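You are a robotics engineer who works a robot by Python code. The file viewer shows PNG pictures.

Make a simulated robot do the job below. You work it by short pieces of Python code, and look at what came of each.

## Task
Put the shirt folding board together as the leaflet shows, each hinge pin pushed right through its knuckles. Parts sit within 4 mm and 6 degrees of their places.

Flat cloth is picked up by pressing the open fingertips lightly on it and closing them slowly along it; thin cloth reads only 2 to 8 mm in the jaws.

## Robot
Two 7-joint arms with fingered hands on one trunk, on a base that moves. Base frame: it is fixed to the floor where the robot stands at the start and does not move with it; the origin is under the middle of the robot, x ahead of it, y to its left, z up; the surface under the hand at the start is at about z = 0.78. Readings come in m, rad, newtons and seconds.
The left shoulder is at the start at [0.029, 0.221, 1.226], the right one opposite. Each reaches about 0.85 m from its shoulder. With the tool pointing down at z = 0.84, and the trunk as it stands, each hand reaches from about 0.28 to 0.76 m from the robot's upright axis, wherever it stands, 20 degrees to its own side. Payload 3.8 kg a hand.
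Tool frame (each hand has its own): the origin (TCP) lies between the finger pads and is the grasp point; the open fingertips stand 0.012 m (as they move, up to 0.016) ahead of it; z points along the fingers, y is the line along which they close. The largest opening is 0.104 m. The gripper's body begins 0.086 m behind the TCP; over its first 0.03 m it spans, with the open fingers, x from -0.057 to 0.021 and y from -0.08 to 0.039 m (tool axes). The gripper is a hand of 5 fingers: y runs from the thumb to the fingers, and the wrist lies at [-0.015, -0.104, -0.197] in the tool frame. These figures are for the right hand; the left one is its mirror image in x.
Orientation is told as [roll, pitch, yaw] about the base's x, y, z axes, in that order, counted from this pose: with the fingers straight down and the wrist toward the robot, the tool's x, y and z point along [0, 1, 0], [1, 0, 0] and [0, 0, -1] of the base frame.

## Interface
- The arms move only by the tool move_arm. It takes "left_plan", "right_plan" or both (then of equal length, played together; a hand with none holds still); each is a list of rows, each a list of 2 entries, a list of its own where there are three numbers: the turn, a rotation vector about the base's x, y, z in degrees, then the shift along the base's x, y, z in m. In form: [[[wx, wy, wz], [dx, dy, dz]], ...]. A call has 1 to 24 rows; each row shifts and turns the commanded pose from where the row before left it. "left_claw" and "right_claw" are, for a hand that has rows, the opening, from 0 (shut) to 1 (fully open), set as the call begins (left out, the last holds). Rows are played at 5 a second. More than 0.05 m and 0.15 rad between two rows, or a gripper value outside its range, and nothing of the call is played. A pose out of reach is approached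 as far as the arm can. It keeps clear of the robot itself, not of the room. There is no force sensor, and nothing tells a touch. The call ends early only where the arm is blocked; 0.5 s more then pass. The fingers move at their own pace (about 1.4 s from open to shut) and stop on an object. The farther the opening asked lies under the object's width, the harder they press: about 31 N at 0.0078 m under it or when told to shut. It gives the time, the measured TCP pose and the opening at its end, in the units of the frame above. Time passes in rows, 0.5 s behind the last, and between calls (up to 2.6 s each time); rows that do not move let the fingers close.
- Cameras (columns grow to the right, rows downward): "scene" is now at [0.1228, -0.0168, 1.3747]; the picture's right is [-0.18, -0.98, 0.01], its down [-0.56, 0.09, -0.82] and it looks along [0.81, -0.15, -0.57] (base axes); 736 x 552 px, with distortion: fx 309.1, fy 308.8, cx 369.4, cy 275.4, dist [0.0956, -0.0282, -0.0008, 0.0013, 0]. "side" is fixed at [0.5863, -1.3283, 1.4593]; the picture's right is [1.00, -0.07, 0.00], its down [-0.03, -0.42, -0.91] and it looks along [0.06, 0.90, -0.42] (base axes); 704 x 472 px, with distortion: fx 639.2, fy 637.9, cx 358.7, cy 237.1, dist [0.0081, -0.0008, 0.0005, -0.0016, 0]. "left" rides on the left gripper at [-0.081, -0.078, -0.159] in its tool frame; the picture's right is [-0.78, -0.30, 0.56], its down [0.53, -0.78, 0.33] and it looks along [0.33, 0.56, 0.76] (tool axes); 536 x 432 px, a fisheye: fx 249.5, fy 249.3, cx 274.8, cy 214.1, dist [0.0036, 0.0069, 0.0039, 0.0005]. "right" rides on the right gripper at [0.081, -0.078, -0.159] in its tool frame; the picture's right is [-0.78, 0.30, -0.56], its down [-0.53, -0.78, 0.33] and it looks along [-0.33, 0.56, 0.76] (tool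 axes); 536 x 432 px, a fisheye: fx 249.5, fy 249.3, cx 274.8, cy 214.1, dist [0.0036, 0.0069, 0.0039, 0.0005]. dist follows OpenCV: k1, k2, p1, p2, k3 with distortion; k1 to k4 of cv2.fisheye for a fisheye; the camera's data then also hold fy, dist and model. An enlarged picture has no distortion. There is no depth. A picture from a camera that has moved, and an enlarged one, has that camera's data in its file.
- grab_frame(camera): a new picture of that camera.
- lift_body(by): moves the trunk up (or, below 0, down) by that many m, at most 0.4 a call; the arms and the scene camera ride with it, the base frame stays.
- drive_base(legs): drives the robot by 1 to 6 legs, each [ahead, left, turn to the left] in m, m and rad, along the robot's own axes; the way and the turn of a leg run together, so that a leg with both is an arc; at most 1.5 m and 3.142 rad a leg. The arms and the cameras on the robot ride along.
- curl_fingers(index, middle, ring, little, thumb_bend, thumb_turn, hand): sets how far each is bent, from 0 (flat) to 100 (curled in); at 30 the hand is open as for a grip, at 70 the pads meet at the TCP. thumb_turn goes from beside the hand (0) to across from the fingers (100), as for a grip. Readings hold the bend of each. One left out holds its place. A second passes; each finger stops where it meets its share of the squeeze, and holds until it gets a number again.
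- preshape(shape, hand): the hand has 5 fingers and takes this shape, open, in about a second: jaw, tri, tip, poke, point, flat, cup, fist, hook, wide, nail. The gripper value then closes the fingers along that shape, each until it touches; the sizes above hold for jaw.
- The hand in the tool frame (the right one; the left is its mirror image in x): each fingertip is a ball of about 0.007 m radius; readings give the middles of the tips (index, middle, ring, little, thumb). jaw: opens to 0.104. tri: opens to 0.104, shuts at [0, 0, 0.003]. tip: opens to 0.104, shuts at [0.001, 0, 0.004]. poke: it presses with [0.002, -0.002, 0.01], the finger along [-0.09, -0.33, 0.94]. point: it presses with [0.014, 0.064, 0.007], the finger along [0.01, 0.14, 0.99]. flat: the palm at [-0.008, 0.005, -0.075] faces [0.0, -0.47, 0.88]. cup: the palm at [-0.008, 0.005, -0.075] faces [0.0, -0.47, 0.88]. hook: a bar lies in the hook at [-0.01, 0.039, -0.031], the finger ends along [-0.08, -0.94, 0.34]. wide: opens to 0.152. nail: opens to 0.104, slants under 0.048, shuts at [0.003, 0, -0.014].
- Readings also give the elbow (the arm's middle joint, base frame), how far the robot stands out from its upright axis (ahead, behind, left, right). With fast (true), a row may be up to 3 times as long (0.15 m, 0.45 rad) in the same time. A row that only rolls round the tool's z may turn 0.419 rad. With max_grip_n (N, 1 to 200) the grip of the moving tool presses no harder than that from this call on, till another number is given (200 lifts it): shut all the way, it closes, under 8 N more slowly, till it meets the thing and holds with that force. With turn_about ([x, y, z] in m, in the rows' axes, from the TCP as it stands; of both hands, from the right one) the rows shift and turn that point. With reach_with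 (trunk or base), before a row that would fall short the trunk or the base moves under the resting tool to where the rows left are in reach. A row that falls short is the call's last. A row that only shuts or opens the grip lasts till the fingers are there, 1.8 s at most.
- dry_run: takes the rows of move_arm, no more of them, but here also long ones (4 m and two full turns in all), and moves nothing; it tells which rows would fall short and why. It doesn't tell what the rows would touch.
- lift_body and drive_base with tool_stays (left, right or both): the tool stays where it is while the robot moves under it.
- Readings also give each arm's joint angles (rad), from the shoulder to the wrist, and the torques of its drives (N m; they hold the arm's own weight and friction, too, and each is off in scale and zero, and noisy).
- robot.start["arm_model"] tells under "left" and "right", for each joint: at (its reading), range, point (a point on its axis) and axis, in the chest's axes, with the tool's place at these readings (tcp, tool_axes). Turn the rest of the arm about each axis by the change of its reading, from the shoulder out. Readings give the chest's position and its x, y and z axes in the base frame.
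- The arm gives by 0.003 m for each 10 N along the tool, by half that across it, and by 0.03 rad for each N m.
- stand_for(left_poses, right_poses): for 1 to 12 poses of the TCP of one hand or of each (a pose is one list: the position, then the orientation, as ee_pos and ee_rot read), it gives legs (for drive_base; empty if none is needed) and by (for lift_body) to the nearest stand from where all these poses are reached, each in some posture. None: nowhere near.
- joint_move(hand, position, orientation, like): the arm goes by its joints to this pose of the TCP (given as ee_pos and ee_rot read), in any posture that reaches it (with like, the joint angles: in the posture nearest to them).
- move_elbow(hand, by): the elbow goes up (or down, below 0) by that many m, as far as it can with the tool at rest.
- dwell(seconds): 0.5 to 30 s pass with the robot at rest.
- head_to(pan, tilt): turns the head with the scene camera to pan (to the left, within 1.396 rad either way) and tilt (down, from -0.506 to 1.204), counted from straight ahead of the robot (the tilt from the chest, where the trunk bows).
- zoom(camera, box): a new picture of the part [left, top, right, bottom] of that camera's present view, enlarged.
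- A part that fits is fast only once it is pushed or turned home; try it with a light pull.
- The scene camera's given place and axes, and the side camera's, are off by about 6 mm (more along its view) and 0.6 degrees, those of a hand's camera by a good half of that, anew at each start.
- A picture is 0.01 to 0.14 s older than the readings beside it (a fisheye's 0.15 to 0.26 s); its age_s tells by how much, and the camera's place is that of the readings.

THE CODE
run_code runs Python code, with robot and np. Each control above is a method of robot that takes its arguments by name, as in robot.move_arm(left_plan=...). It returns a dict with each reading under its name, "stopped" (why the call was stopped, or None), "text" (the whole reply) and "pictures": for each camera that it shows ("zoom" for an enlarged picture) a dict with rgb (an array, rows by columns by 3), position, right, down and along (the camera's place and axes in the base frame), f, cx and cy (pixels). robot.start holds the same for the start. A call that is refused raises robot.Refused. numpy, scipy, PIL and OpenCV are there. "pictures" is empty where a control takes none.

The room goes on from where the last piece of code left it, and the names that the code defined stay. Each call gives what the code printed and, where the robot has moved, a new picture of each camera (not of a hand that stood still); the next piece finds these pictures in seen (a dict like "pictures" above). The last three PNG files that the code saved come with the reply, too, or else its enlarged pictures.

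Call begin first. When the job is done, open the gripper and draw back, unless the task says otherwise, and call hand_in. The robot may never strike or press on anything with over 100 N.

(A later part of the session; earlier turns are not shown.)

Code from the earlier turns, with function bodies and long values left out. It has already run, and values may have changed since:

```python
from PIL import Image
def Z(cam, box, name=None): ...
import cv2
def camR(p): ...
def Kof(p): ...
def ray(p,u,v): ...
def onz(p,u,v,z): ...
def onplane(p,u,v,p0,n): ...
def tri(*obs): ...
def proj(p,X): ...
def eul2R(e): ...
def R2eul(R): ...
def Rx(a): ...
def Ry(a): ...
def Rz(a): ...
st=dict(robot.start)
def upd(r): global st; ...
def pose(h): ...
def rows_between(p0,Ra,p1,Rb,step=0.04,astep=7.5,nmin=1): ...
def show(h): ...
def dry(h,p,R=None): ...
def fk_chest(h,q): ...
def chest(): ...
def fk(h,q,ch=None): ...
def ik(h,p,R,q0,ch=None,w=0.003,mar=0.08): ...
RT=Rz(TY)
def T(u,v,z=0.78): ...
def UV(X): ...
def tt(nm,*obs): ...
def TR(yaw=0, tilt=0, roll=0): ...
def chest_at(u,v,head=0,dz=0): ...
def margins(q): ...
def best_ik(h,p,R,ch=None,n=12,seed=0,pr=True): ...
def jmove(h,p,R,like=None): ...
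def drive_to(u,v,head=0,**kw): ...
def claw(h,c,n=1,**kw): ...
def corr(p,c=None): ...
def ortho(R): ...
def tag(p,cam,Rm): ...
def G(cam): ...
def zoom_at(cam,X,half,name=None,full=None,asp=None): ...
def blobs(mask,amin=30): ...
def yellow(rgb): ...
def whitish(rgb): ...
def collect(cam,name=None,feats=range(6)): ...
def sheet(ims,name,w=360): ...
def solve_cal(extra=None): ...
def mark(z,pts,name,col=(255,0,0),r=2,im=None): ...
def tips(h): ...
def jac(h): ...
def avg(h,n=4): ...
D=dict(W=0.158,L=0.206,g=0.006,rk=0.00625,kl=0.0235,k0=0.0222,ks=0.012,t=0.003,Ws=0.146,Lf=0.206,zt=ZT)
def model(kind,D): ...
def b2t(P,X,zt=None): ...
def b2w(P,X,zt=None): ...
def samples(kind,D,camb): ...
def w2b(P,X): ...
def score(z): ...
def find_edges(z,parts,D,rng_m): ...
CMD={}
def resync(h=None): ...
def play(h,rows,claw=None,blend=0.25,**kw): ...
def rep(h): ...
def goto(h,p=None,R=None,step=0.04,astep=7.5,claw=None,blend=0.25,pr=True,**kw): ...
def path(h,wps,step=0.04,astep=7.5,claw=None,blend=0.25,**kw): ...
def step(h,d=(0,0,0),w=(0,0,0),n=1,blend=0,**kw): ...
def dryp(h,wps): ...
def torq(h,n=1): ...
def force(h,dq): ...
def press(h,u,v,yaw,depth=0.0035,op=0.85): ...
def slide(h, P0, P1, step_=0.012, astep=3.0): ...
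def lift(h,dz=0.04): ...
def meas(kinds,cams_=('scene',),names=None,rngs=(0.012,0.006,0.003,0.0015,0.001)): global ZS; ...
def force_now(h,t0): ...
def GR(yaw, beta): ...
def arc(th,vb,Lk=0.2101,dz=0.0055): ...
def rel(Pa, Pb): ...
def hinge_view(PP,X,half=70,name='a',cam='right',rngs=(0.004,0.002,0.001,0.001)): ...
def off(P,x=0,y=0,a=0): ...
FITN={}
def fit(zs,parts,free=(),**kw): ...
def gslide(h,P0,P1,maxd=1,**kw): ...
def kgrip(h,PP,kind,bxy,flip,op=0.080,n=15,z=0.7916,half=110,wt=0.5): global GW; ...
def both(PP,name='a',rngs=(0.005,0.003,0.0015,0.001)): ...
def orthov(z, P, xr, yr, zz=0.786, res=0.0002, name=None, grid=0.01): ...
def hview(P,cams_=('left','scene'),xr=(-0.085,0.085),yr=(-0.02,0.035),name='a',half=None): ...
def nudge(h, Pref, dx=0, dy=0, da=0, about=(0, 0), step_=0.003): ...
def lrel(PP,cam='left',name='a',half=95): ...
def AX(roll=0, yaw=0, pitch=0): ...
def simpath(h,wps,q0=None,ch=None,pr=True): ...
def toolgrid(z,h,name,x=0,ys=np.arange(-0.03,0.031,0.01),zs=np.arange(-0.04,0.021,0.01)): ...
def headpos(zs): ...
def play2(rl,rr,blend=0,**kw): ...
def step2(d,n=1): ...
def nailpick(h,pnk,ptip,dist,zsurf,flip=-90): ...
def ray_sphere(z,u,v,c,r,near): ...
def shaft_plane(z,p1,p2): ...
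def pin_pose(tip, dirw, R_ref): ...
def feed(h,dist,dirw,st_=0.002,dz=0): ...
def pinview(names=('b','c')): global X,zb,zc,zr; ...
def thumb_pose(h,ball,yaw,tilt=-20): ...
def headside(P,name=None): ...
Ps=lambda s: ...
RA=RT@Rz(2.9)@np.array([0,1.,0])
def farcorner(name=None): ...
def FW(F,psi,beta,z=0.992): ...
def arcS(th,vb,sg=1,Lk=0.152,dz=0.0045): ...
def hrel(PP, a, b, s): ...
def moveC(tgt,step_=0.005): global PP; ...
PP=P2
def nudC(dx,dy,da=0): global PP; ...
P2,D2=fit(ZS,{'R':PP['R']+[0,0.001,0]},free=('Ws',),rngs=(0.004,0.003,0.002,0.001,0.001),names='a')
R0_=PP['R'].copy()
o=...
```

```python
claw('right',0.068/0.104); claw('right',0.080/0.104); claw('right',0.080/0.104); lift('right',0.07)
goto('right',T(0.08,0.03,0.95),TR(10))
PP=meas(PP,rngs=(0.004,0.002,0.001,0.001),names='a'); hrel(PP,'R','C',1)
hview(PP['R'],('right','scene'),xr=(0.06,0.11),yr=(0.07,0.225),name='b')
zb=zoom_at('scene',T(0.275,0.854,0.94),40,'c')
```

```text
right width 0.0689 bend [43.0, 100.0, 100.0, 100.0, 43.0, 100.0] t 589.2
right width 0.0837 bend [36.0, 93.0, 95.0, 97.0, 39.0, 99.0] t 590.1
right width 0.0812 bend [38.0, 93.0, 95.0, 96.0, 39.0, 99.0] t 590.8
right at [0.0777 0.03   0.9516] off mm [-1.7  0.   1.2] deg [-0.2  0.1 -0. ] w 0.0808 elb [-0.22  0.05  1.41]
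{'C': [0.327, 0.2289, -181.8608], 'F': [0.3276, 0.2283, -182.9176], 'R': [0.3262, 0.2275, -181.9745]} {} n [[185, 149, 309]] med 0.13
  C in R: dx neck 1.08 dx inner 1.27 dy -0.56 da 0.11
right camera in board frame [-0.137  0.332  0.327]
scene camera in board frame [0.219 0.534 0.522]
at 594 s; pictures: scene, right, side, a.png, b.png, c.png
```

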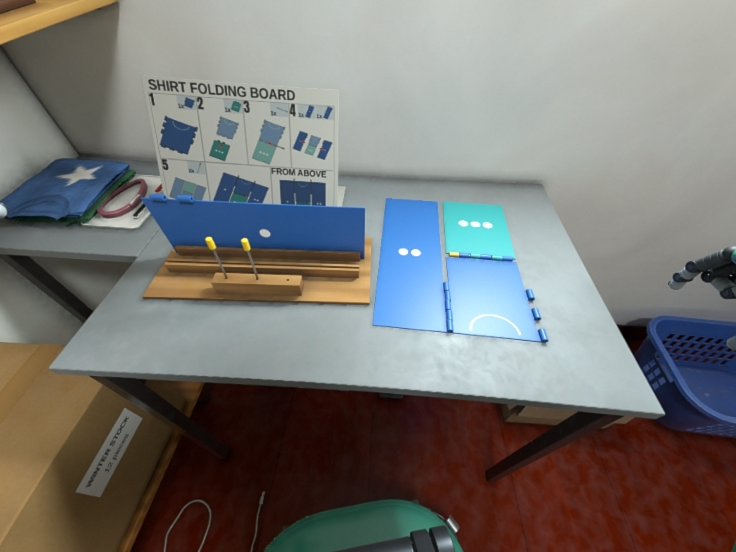

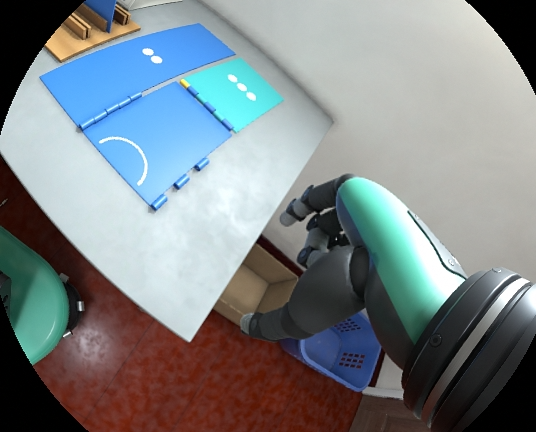

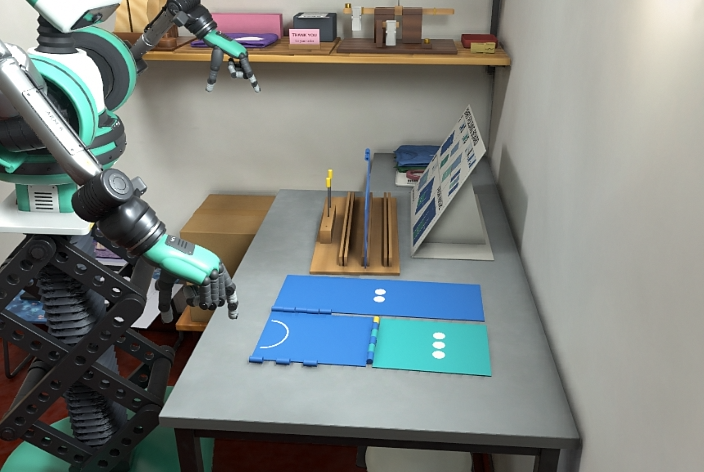

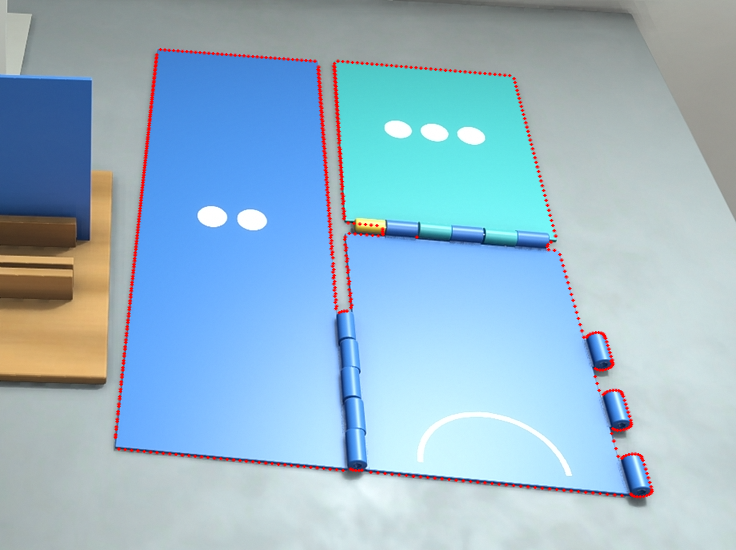

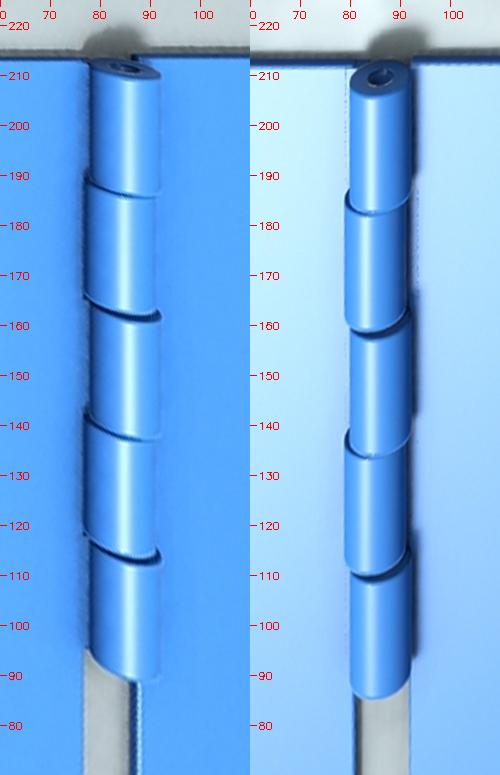

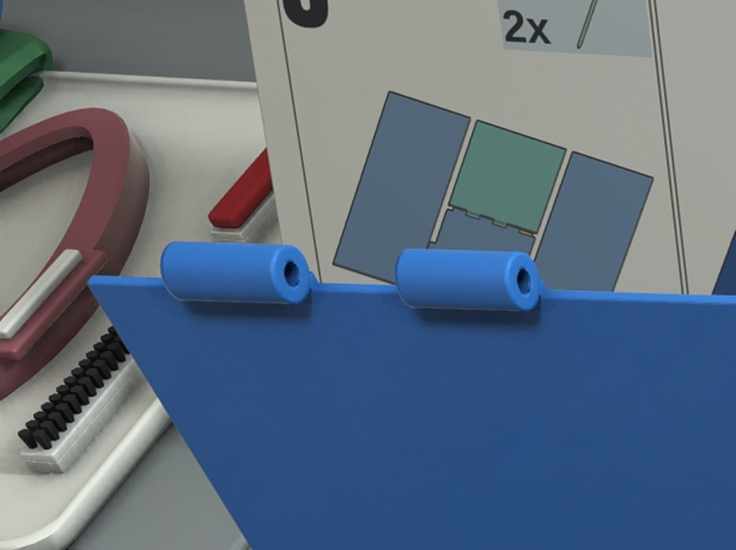

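```python
zc=zoom_at('side',T(0.275,0.854,0.94),25,'a')
K1=T(0.275,0.854,0.94); R1=GR(-87.1,-33); print(R1[:,2]@RT)
def FL(F,psi,beta,z=0.992):
    return (T(F[0]-0.36*np.cos(np.radians(psi)),F[1]-0.36*np.sin(np.radians(psi)),z),GR(psi,beta))
up=np.array([0,0,0.05])
for (bu,bv,hd,dz) in [(-0.335,0.45,0,-0.04),(-0.335,0.45,-12,-0.04)]:
    ch=chest_at(bu,bv,hd,dz); print('base',bu,bv,hd,dz)
    qs=best_ik('left',K1,R1,ch,n=6,pr=False)
    if not qs: print('none'); continue
    q0=min(qs,key=lambda q:np.linalg.norm(q-np.array(st['left_joint angles'])))
    simpath('left',[(K1,R1),(K1+up,R1),(K1+up-RA*0.2,R1),(K1+up-RA*0.40,R1),FL((0.45,0.15),-50,-25),FL((0.54,0.36),-2,-15)],q0,ch)
for (bu,bv,hd,dz) in [(-0.35,0.20,-12,-0.04),(-0.35,0.10,-12,-0.04),(-0.36,0.0,-12,-0.04)]:
    ch=chest_at(bu,bv,hd,dz); print('base',bu,bv,hd,dz)
    for p,R in [(T(0.175,0.06,0.95),GR(-2,0)),(T(0.175,0.128,0.793),GR(-2,0))]: best_ik('left',p,R,ch,n=6)
```

```text
[ 0.5439  0.0276 -0.8387]
base -0.335 0.45 0 -0.04
[ 0.82  0.68 -0.07  1.07  1.31 -1.49 -1.9 ] err 0.000 0.000 elb [-0.13  0.85  1.04] wrist [0.17 0.95 1.11]
[ 0.9   0.7  -0.08  1.1   1.31 -1.56 -1.82] err 0.000 0.000 elb [-0.12  0.86  1.06] wrist [0.17 0.95 1.16]
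[ 0.83  0.47 -0.25  1.47  1.11 -1.43 -1.41] err 0.000 0.001 elb [-0.11  0.8   1.02] wrist [0.19 0.75 1.16]
[ 0.95  0.13 -0.51  1.38  0.81 -1.3  -1.14] err 0.000 0.001 elb [-0.07  0.7   1.02] wrist [0.2  0.55 1.16]
[ 0.81 -0.   -0.62  1.69  0.21 -1.56 -0.29] err 0.000 0.001 elb [-0.09  0.65  0.99] wrist [0.1  0.46 1.18]
[ 0.86 -0.33 -0.7   1.44 -0.31 -1.87  0.5 ] err 0.000 0.001 elb [-0.1   0.56  1.01] wrist [0.07 0.34 1.19]
base -0.335 0.45 -12 -0.04
[ 0.32  1.16 -0.01  1.29  1.81 -1.22 -1.85] err 0.000 0.000 elb [-0.15  0.91  1.08] wrist [0.17 0.95 1.11]
[ 0.4   1.22 -0.01  1.32  1.82 -1.28 -1.77] err 0.000 0.000 elb [-0.15  0.92  1.1 ] wrist [0.17 0.95 1.16]
[ 0.62  1.01 -0.3   1.68  1.45 -1.15 -1.25] err 0.000 0.001 elb [-0.1   0.87  1.06] wrist [0.19 0.75 1.16]
[ 0.92  0.58 -0.62  1.62  1.01 -1.18 -0.9 ] err 0.000 0.001 elb [-0.03  0.76  1.04] wrist [0.2  0.55 1.16]
[ 0.87  0.41 -0.7   1.89  0.42 -1.57 -0.01] err 0.000 0.001 elb [-0.03  0.71  1.01] wrist [0.1  0.46 1.18]
[ 0.8  -0.13 -0.61  1.65 -0.32 -1.98  0.51] err 0.001 0.006 elb [-0.07  0.56  0.99] wrist [0.07 0.34 1.19]
base -0.35 0.2 -12 -0.04
   [ 1.32  0.26 -1.32  1.56  0.62 -1.6   1.35] m 0.4 elb [0.  0.4 1.1]
   [ 1.33  0.26 -1.33  1.56 -2.51  1.6  -1.78] m 0.36 elb [0.   0.4  1.11]
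   [ 0.76 -0.15 -0.62  1.56 -0.18 -1.75  0.74] m 0.25 elb [-0.09  0.31  0.98]
   [ 0.73 -0.18 -0.59  1.56 -0.22 -1.74  0.71] m 0.22 elb [-0.1   0.3   0.98]
   [ 0.89  0.4  -1.22  1.58  0.28 -1.38  1.28] m 0.63 elb [-0.05  0.45  1.  ]
   [ 0.44  0.05 -0.6   1.58 -0.2  -1.4   0.78] m 0.45 elb [-0.15  0.38  0.92]
   [ 0.33 -0.16 -0.4   1.58 -0.39 -1.34  0.57] m 0.25 elb [-0.19  0.33  0.92]
   [ 0.33 -0.17 -0.39  1.58 -0.4  -1.33  0.56] m 0.23 elb [-0.19  0.33  0.92]
base -0.35 0.1 -12 -0.04
   [ 1.28  0.59 -1.28  1.85  0.67 -1.58  1.32] m 0.43 elb [-0.01  0.4   1.1 ]
   [ 1.19  0.56 -1.18  1.85 -2.53  1.62 -1.88] m 0.33 elb [-0.01  0.39  1.08]
   [ 0.89  0.39 -0.84  1.85  0.34 -1.75  1.01] m 0.26 elb [-0.05  0.36  1.01]
   [ 0.6   0.02 -0.47  1.85 -0.12 -1.8   0.59] m 0.21 elb [-0.11  0.27  0.95]
   [ 0.82  0.71 -1.17  1.8   0.35 -1.29  1.25] m 0.71 elb [-0.07  0.44  1.02]
   [ 0.49  0.51 -0.74  1.8   0.14 -1.36  0.95] m 0.64 elb [-0.13  0.41  0.95]
   [ 0.24  0.13 -0.34  1.8  -0.14 -1.36  0.54] m 0.53 elb [-0.2   0.32  0.91]
   [ 0.21  0.03 -0.27  1.8  -0.21 -1.35  0.45] m 0.43 elb [-0.21  0.3   0.9 ]
base -0.36 0.0 -12 -0.04
   [ 1.22  0.91 -1.22  2.01  0.74 -1.46  1.21] m 0.51 elb [-0.06  0.38  1.11]
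   [ 0.83  0.73 -0.76  2.01  0.53 -1.63  0.98] m 0.38 elb [-0.08  0.35  1.03]
   [ 0.99  0.83 -0.96  2.01 -2.5   1.55 -2.04] m 0.36 elb [-0.07  0.37  1.07]
   [ 0.51  0.24 -0.3   2.01  0.07 -1.78  0.5 ] m 0.22 elb [-0.13  0.24  0.94]
   [ 0.15  0.29 -0.15  1.88  0.06 -1.31  0.41] m 0.63 elb [-0.22  0.28  0.91]
   [ 0.2   0.49 -0.3   1.88  0.17 -1.29  0.6 ] m 0.63 elb [-0.2   0.33  0.93]
   [ 0.38  0.79 -0.62  1.88  0.33 -1.22  0.9 ] m 0.63 elb [-0.16  0.38  0.99]
   [ 0.79  1.   -1.15  1.88  0.46 -1.1   1.2 ] m 0.63 elb [-0.11  0.41  1.06]
at 594 s; pictures: a.png
```

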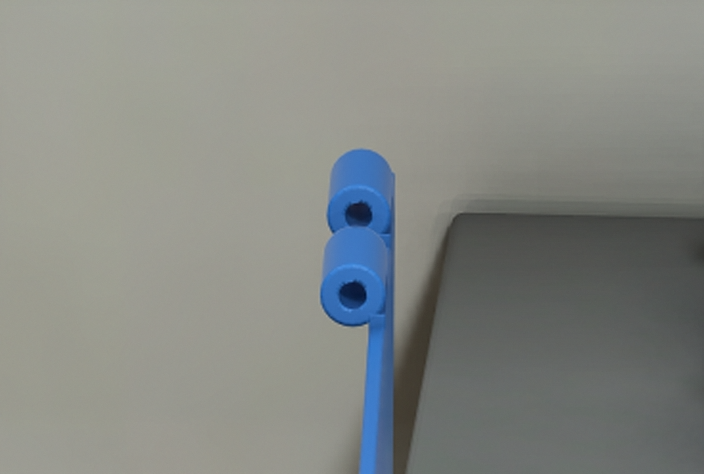

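```python
k1=tt('outer',(zb,291,273),(zc,358,212)); k2=tt('inner',(zb,524,281),(zc,352,294))
KC1=(k2+RA*0.03555+k1+RA*(0.03555-0.048))/2; print(UV(KC1))
drive_to(-0.335,0.45,-8); resync(); upd(robot.head_to(pan=0.45,tilt=0.70)); resync(); rep('left'); rep('right')
TG=KC1+[0,0,0.001]-0.0033*R1[:,2]+RT@np.array([-0.002,0,-0.0005])
wps=[(TG+[0,0,0.14]-RT[:,0]*0.08,GR(-70,-25)),(TG+[0,0,0.09]-RT[:,0]*0.03,R1),(TG+[0,0,0.035],R1)]
dryp('left',wps+[(TG,R1),(TG+up,R1),(TG+up-RA*0.36,R1)])
```

```text
outer [0.2754 0.8696 0.9396] [0.0002, 0.0002]
inner [0.2773 0.8216 0.9393] [0.0001, 0.0001]
[0.2757 0.8571 0.9394]
base at [-0.3328  0.4464] head -8.064705602202297
left at [0.0489 0.6737 1.1211] off mm [0. 0. 0.] deg [0. 0. 0.] w 0.1015 elb [-0.21  0.95  1.15]
right at [-0.094  -0.0864  0.9532] off mm [0. 0. 0.] deg [0. 0. 0.] w 0.0808 elb [-0.37  0.04  1.41]
every row is in reach
at 597 s; pictures: scene, right, left, side
```

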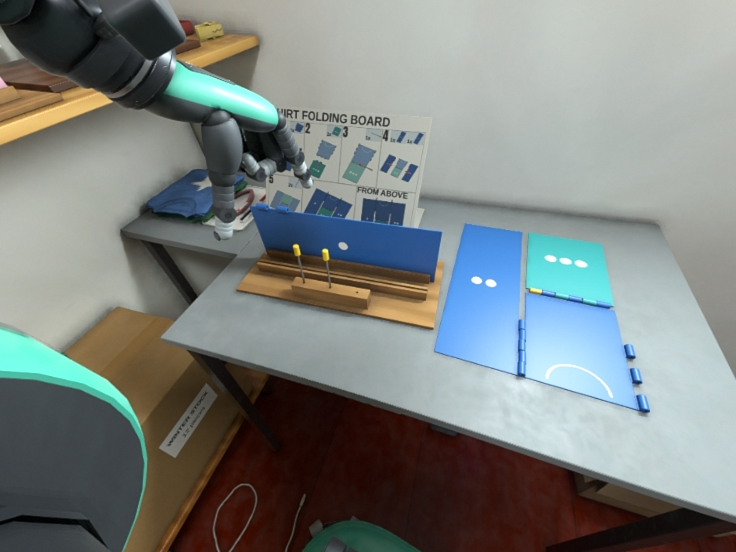

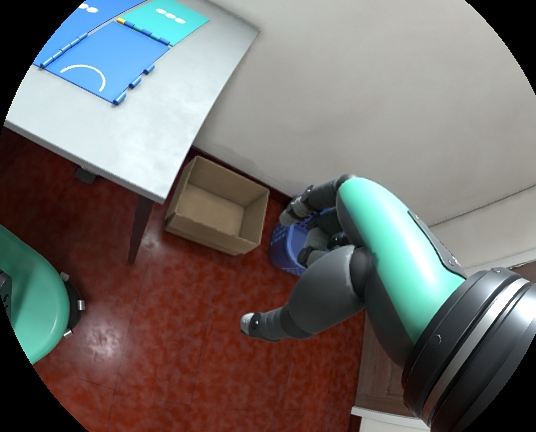

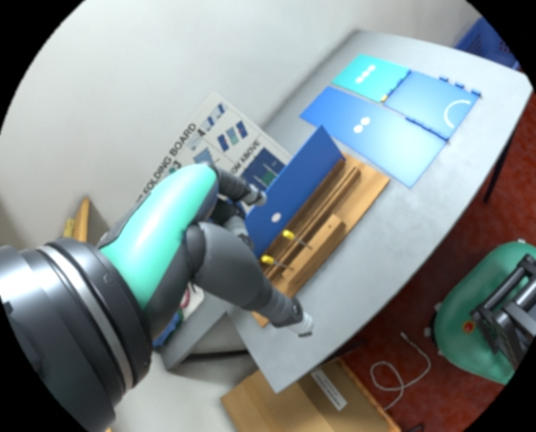

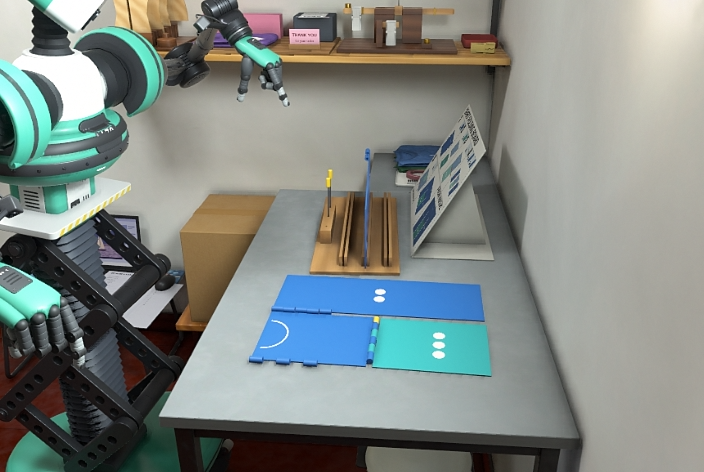

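```python
path('left',wps,claw=0.084/0.104); claw('left',0.084/0.104)
upd(robot.dwell(seconds=0.5)); print(st['left_joint angles'])
KP=[KC1+RA*s for s in(-0.03555,-0.01245,0.01245,0.03555)]; tp=tips('left')[[0,4]]
zb=zoom_at('scene',KC1+[0,0,0.015],40); mark(zb,tp,'a',col=(0,255,0),im=mark(zb,KP,None))
zl=zoom_at('left',KC1,75); mark(zl,tp,'b',col=(0,255,0),im=mark(zl,KP,None))
zc=zoom_at('side',KC1+[0,0,0.02],35); mark(zc,tp,'c',col=(0,255,0),im=mark(zc,KP[::2],None))
print([UV(t).round(4) for t in tp])
```

```text
left at [0.2707 0.8585 0.9764] off mm [-0.9  1.1 -1. ] deg [ 0.1  0.2 -0. ] w 0.0843 elb [-0.15  0.93  1.23]
left width 0.0843 bend [37.0, 93.0, 95.0, 96.0, 37.0, 98.0] t 600.8
[-0.648, 1.838, 0.433, 1.311, 2.688, -0.904, -2.124]
[array([0.2749, 0.8083, 0.9722]), array([0.2694, 0.9065, 0.9733])]
at 601 s; pictures: scene, left, side, a.png, b.png, c.png
```

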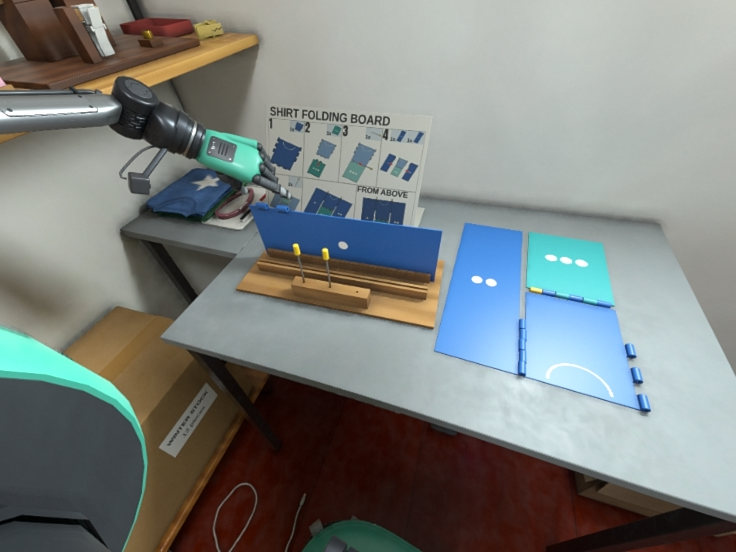

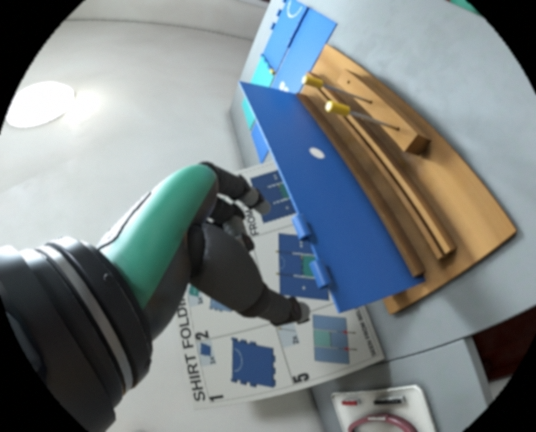

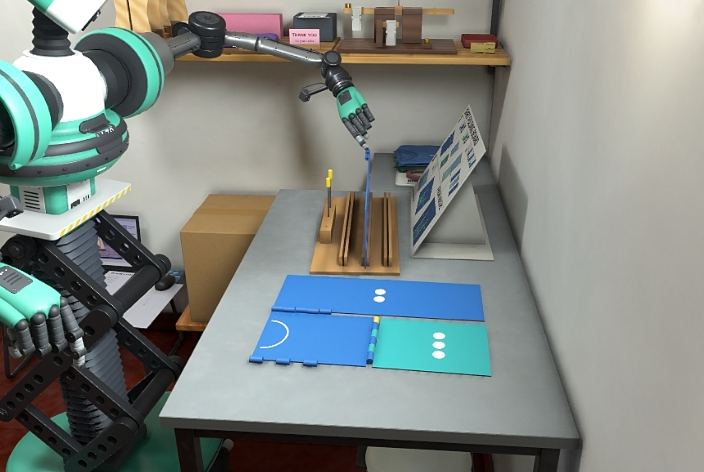

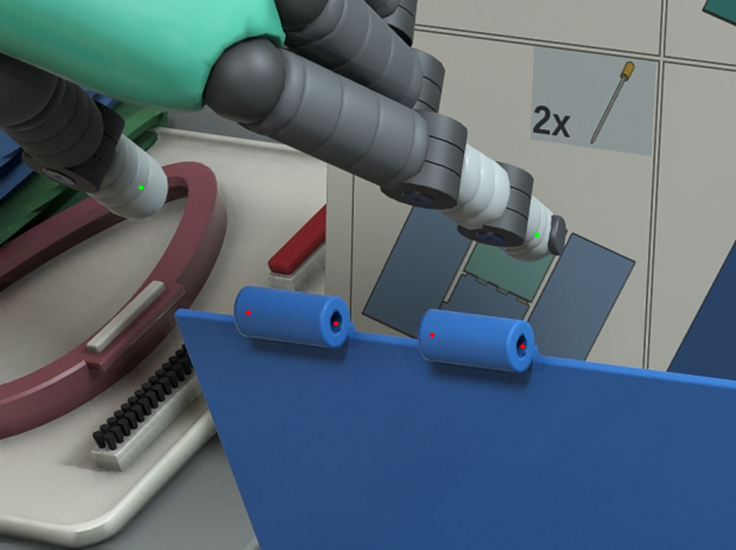

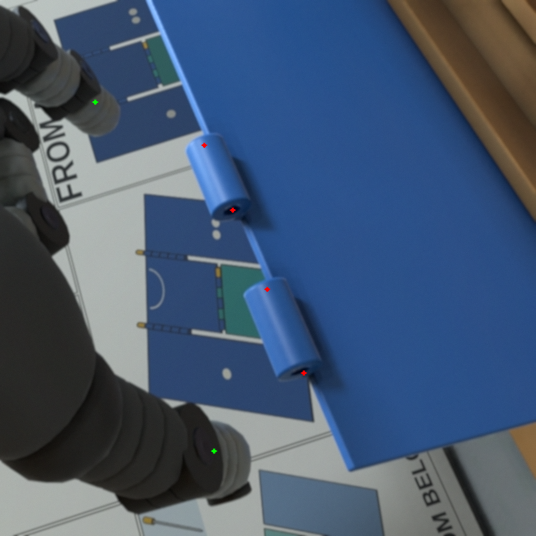

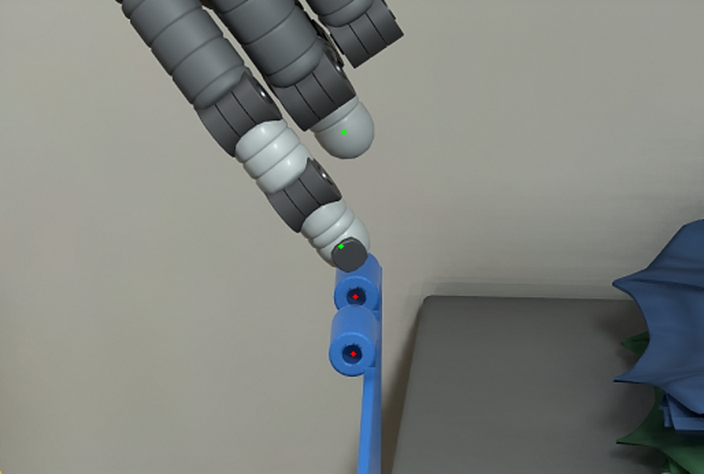

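```python
c_=CMD['left']
upd(robot.move_elbow(hand='left',by=-0.14)); resync('left'); print(st['left_joint angles']); rep('left')
def tipmid(h): return tips(h)[[0,4]].mean(0)
goal=KC1+RT@np.array([-0.0012,0,0.0004])
goto('left',CMD['left'][0]+(goal+[0,0,0.012]-tipmid('left')),R1,step=0.008); t0=torq('left',2)
goto('left',CMD['left'][0]+(goal+[0,0,0.004]-tipmid('left')),R1,step=0.004,blend=0); print(force_now('left',t0))
goto('left',CMD['left'][0]+[0,0,-0.004],R1,step=0.002,blend=0); print(force_now('left',t0), ((tipmid('left')-goal)@RT*1000).round(1))
upd(robot.dwell(seconds=0.5)); tp=tips('left')[[0,4]]
KP2=[KC1+RA*s for s in(-0.0495,0.0495)]
zb=zoom_at('scene',KC1+[0,0,0.005],35); mark(zb,tp,'a',col=(0,255,0),im=mark(zb,KP2,None))
zl=zoom_at('left',KC1,75); mark(zl,tp,'b',col=(0,255,0),im=mark(zl,KP2,None))
zc=zoom_at('side',KC1+[0,0,0.01],30); mark(zc,tp,'c',col=(0,255,0),im=mark(zc,KP2,None))
```

```text
[-0.935, 1.738, 0.873, 1.319, 2.477, -0.96, -2.018]
left at [0.2734 0.8578 0.9823] off mm [0. 0. 0.] deg [0. 0. 0.] w 0.0843 elb [-0.15  0.93  1.2 ]
left at [0.2704 0.8542 0.9492] off mm [-1.8 -1.9 -4. ] deg [ 0.1  0.4 -0. ] w 0.0843 elb [-0.15  0.93  1.19]
left at [0.2737 0.8585 0.9481] off mm [-1.2 -0.1 -2.8] deg [ 0.3  0.5 -0. ] w 0.0843 elb [-0.15  0.93  1.19]
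[-0.3  0.4  0.5]
left at [0.2728 0.8591 0.9428] off mm [-2.2  0.6 -4.1] deg [ 0.3  0.5 -0. ] w 0.0843 elb [-0.14  0.93  1.19]
[-0.2 -0.1  0.3] [-0.1  2.5  0.2]
at 607 s; pictures: scene, left, side, a.png, b.png, c.png
```

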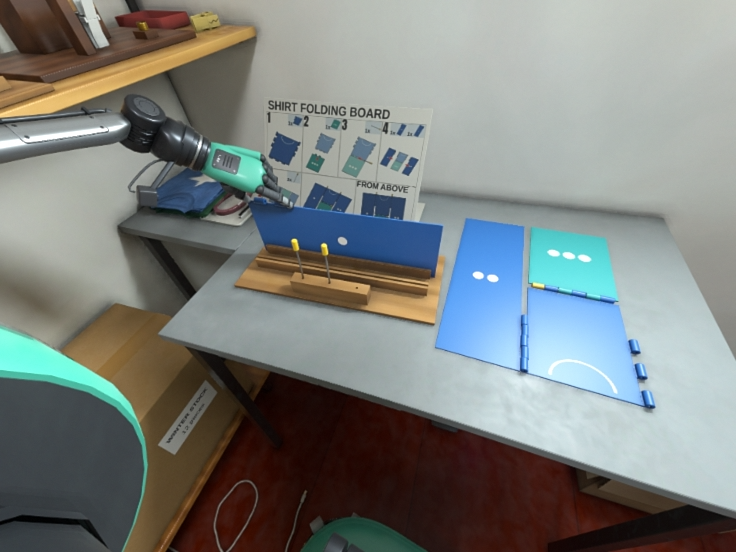

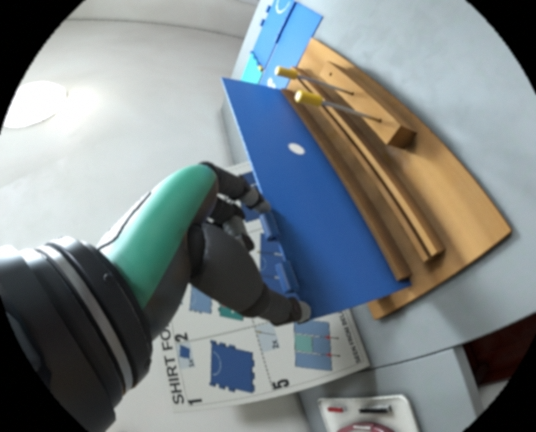

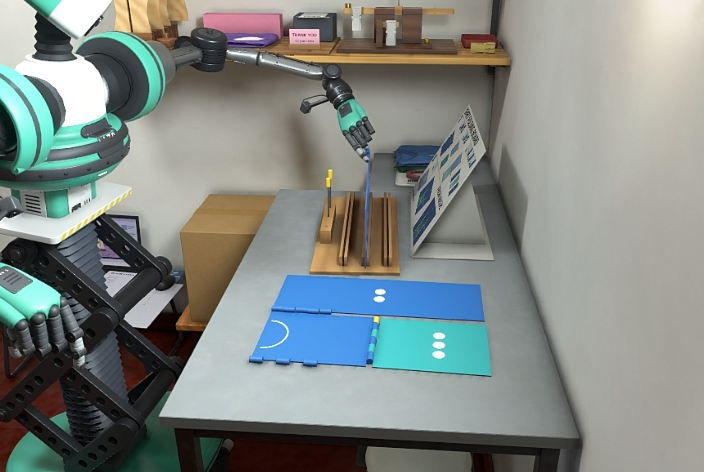

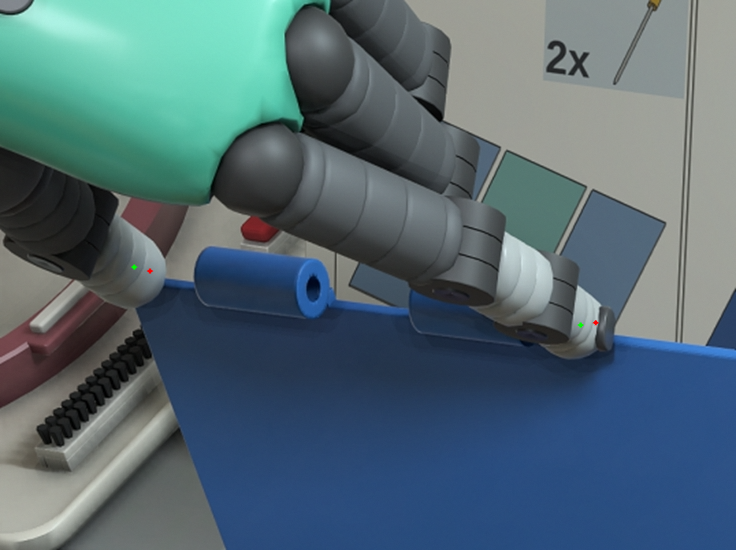

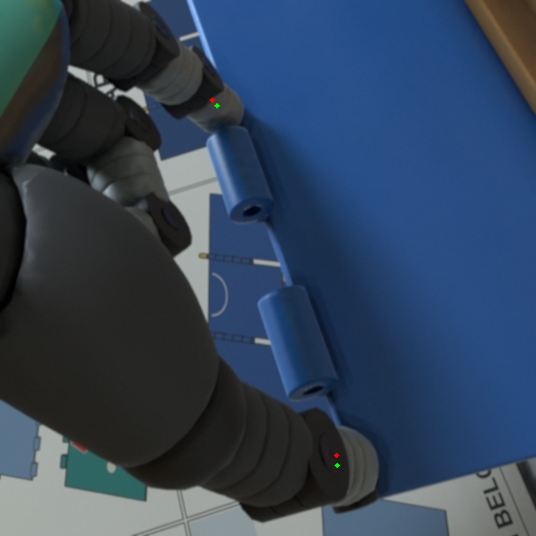

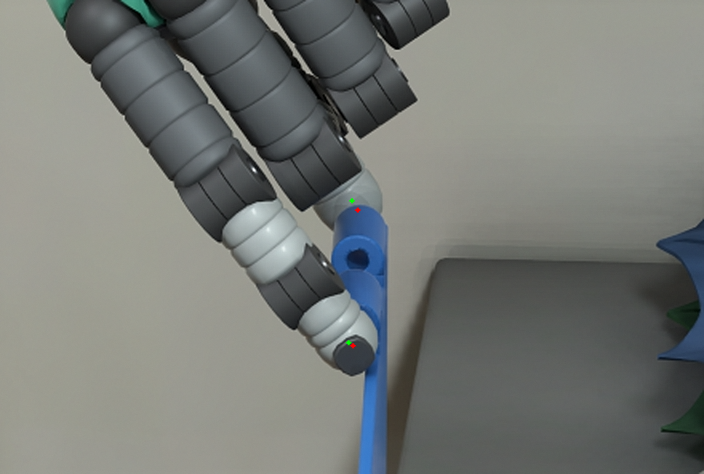

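```python
resync('left'); step('left',(0,-0.002,0.0))
p0=CMD['left'][0].copy(); Rc=CMD['left'][1]
dryp('left',[(p0+up,Rc),(p0+up-RA*0.2,Rc),(p0+up-RA*0.38,Rc),FL((0.42,0.15),-55,-28),FL((0.53,0.33),-15,-22)])
claw('left',0.0,max_grip_n=25); claw('left',0.0); GW=st['left_gripper_width']
print(np.array(st['left_fingertips'])[[0,4]])
t0=torq('left',2)
for i in range(4):
    step('left',(0,0,0.003)); print(force_now('left',t0),st['left_gripper_width'],np.array(st['left_fingertips'])[[0,4]].ravel())
upd(robot.dwell(seconds=1.0)); rep('left')
zl=zoom_at('left',KC1,70,'a')
zc=Z('side',[335,135,415,285],'b')
zb=Z('scene',[220,170,460,330],'c')
```

```text
left hand would fall short: row 5 (row 5: joint 1, 2 at its end (1 is at the shoulder); short by 0.022 m and 0.401 rad; another posture of the arm reaches the last pose; with reach_with the robot looks for a place from which the rows are in reach)
left width 0.0643 bend [45.0, 96.0, 98.0, 99.0, 45.0, 100.0] t 608.8
left width 0.0628 bend [45.0, 99.0, 100.0, 100.0, 46.0, 100.0] t 609.3
[[ 0.0007  0.0381  0.0038]
 [-0.0004 -0.0403  0.003 ]]
[-1.9  0.1 -1.1] 0.0628 [ 0.0007  0.0381  0.0038 -0.0004 -0.0403  0.003 ]
[ 0.8  0.3 -2.3] 0.0628 [ 0.0007  0.0381  0.0038  0.0007 -0.0401  0.003 ]
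[-0.8  1.2 -1.9] 0.0628 [ 0.0007  0.0381  0.0038  0.0007 -0.0401  0.003 ]
[ 0.   0.4 -2.4] 0.0628 [ 0.0007  0.0381  0.0038  0.0007 -0.0401  0.003 ]
left at [0.2732 0.8541 0.9566] off mm [ 0.4 -3.1  1.8] deg [-0.1  0.2  0.3] w 0.0628 elb [-0.15  0.93  1.19]
at 614 s; pictures: scene, left, side, a.png, b.png, c.png
```

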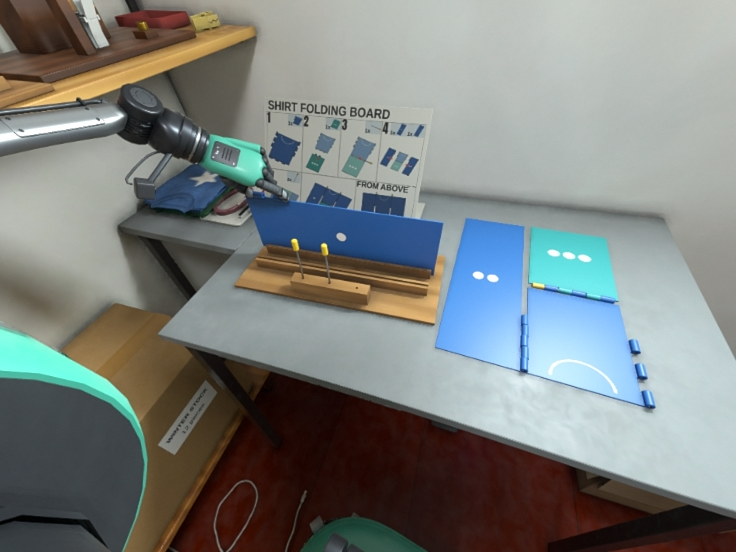

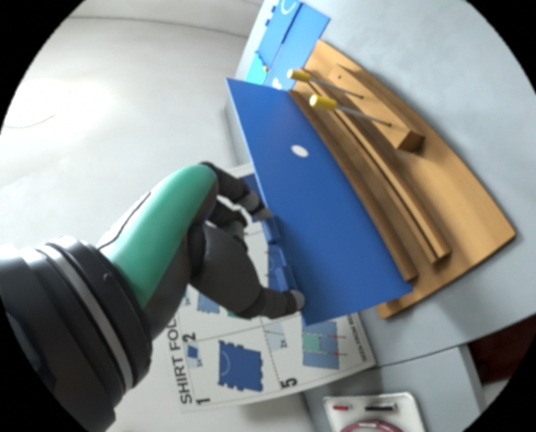

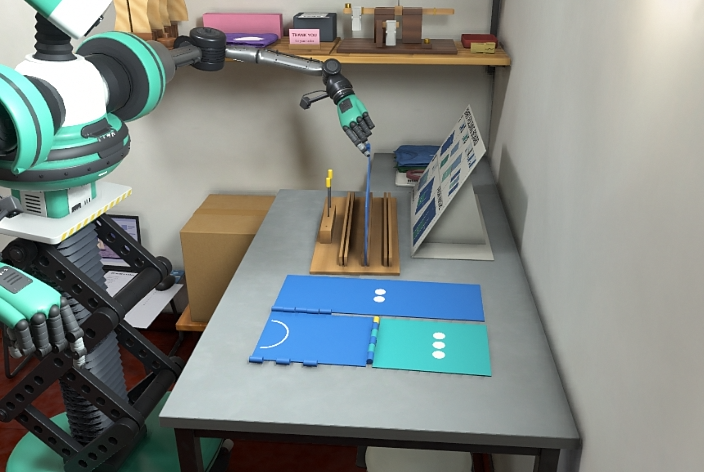

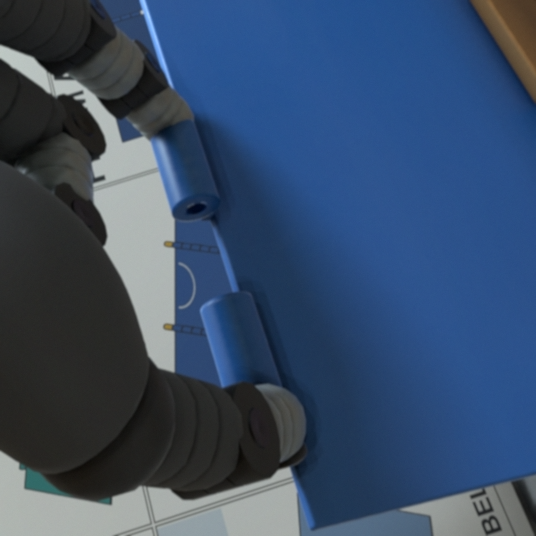

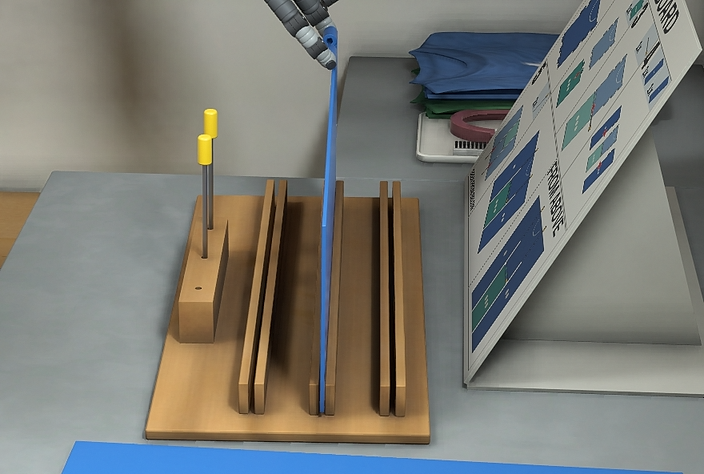

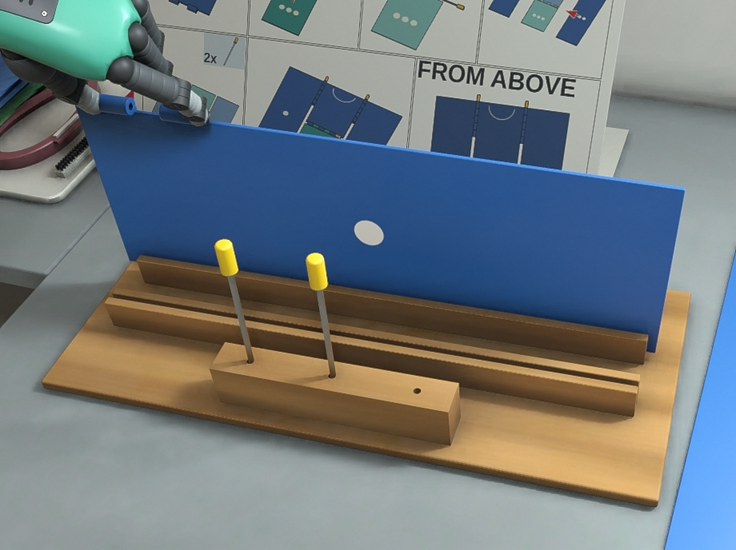

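```python
step('left',(0,0,0.018),n=4); step('left',(0,0,0.026),n=6); upd(robot.dwell(seconds=1.5)); rep('left')
zc=Z('side',[335,110,425,285],'a')
p0=CMD['left'][0].copy(); Rc=CMD['left'][1]
fd=G('side')
if st['left_gripper_width']<GW-0.004: raise RuntimeError('grip')
```

```text
left at [0.2731 0.8565 0.999 ] off mm [ 0.4 -0.7  0.2] deg [-0.1  0.2  0.3] w 0.0622 elb [-0.15  0.93  1.2 ]
at 618 s; pictures: scene, left, side, a.png
```

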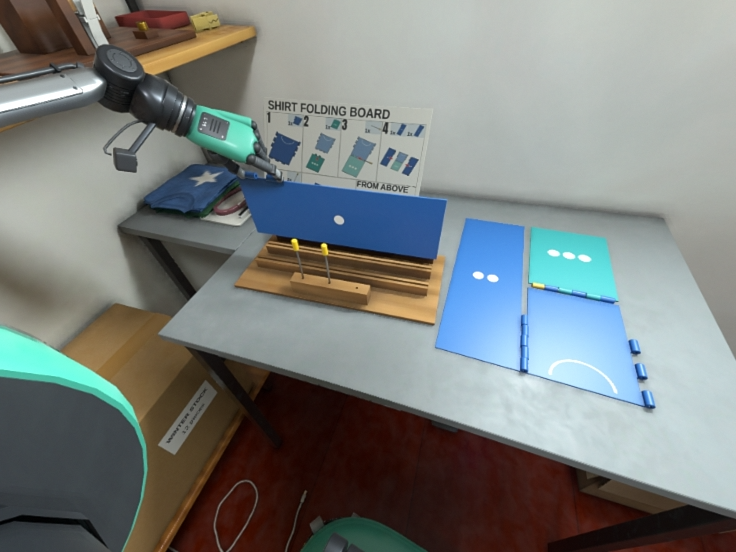

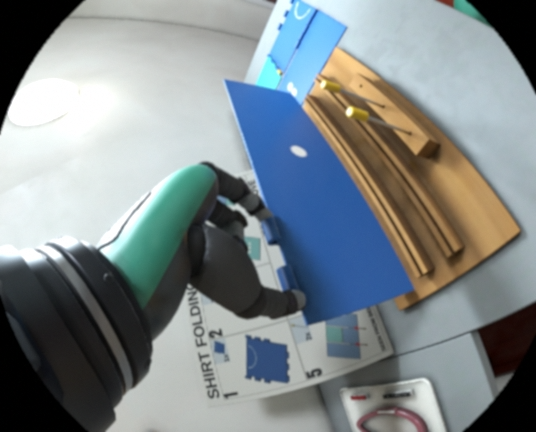

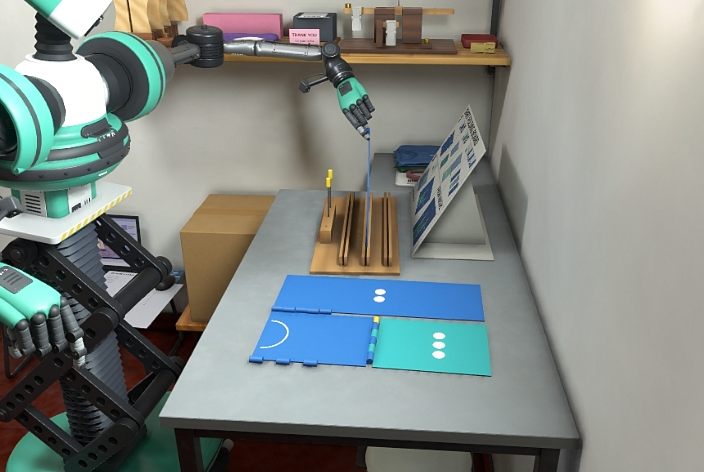

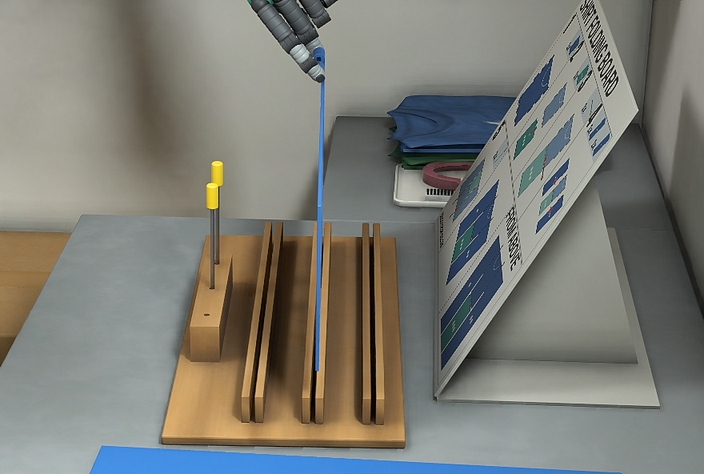

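```python
path('left',[(p0-RA*0.02,Rc)],step=0.007,blend=0)
path('left',[(p0-RA*0.30,Rc)],step=0.018,blend=0)
print(st['left_joint angles'])
wps=[FL((0.36,0.14),-76,-31,0.998),FL((0.44,0.15),-56,-29,0.998)]
dryp('left',wps)
if st['left_gripper_width']<GW-0.005: raise RuntimeError('grip')
path('left',wps,step=0.015,astep=2.5,blend=0); print(st['left_joint angles'])
```

```text
left at [0.2738 0.8355 1.0001] off mm [ 0.1 -1.7  1.3] deg [0.  0.2 0.3] w 0.0622 elb [-0.15  0.93  1.21]
left at [0.2876 0.5569 1.    ] off mm [-0.4 -0.6  1.2] deg [0.  0.2 0.3] w 0.0607 elb [-0.06  0.84  1.28]
[-0.864, 2.264, 0.752, 1.705, 2.192, -0.407, -1.169]
every row is in reach
left at [0.2392 0.4481 0.9975] off mm [ 0.5 -0.3 -0.5] deg [-0.1  0.1  0.3] w 0.0597 elb [-0.02  0.77  1.3 ]
[-0.951, 2.564, 0.96, 1.878, 1.058, -0.773, 0.604]
at 626 s; pictures: scene, left, side
```

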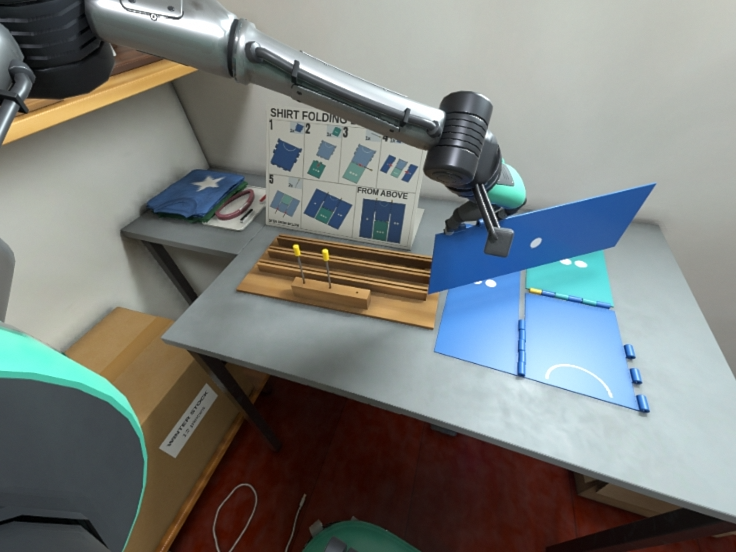

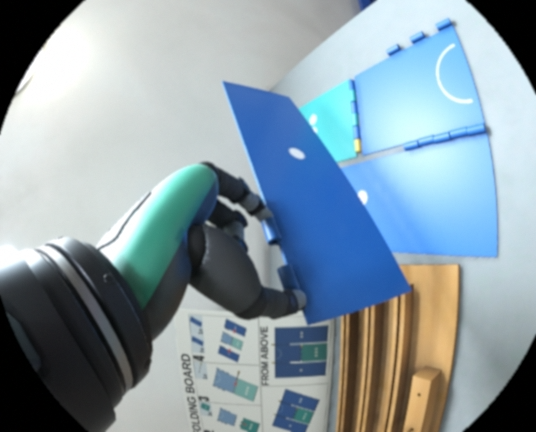

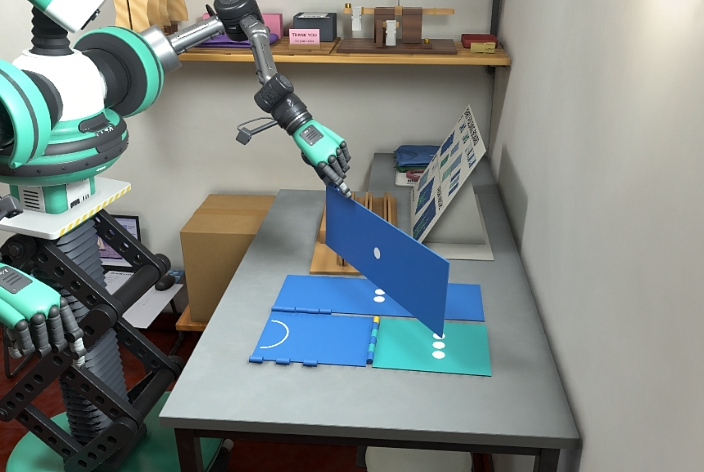

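```python
fr=G('right'); Image.fromarray(cv2.resize(fr['rgb'][140:400,0:260],None,fx=3,fy=3,interpolation=cv2.INTER_CUBIC)).save('a.png')
print('leg foot',UV(onz(fr,132,263,0.0)))
for px in [(20,232),(50,258),(68,290),(66,325),(45,352),(20,364)]:
    print([ (UV(onz(fr,*px,z))[:2]-[-0.3328,0.4464]).round(2).tolist() for z in (0.1,0.25)])
print(st['stands out'])
```

```text
leg foot [0.0271 0.0236 0.    ]
[[0.27, 0.05], [0.25, -0.02]]
[[0.23, -0.11], [0.22, -0.16]]
[[0.15, -0.22], [0.16, -0.25]]
[[0.03, -0.25], [0.05, -0.28]]
[[-0.1, -0.2], [-0.06, -0.24]]
[[-0.18, -0.12], [-0.13, -0.17]]
[0.606, 0.356, 0.435, 0.56]
at 626 s; pictures: a.png
```

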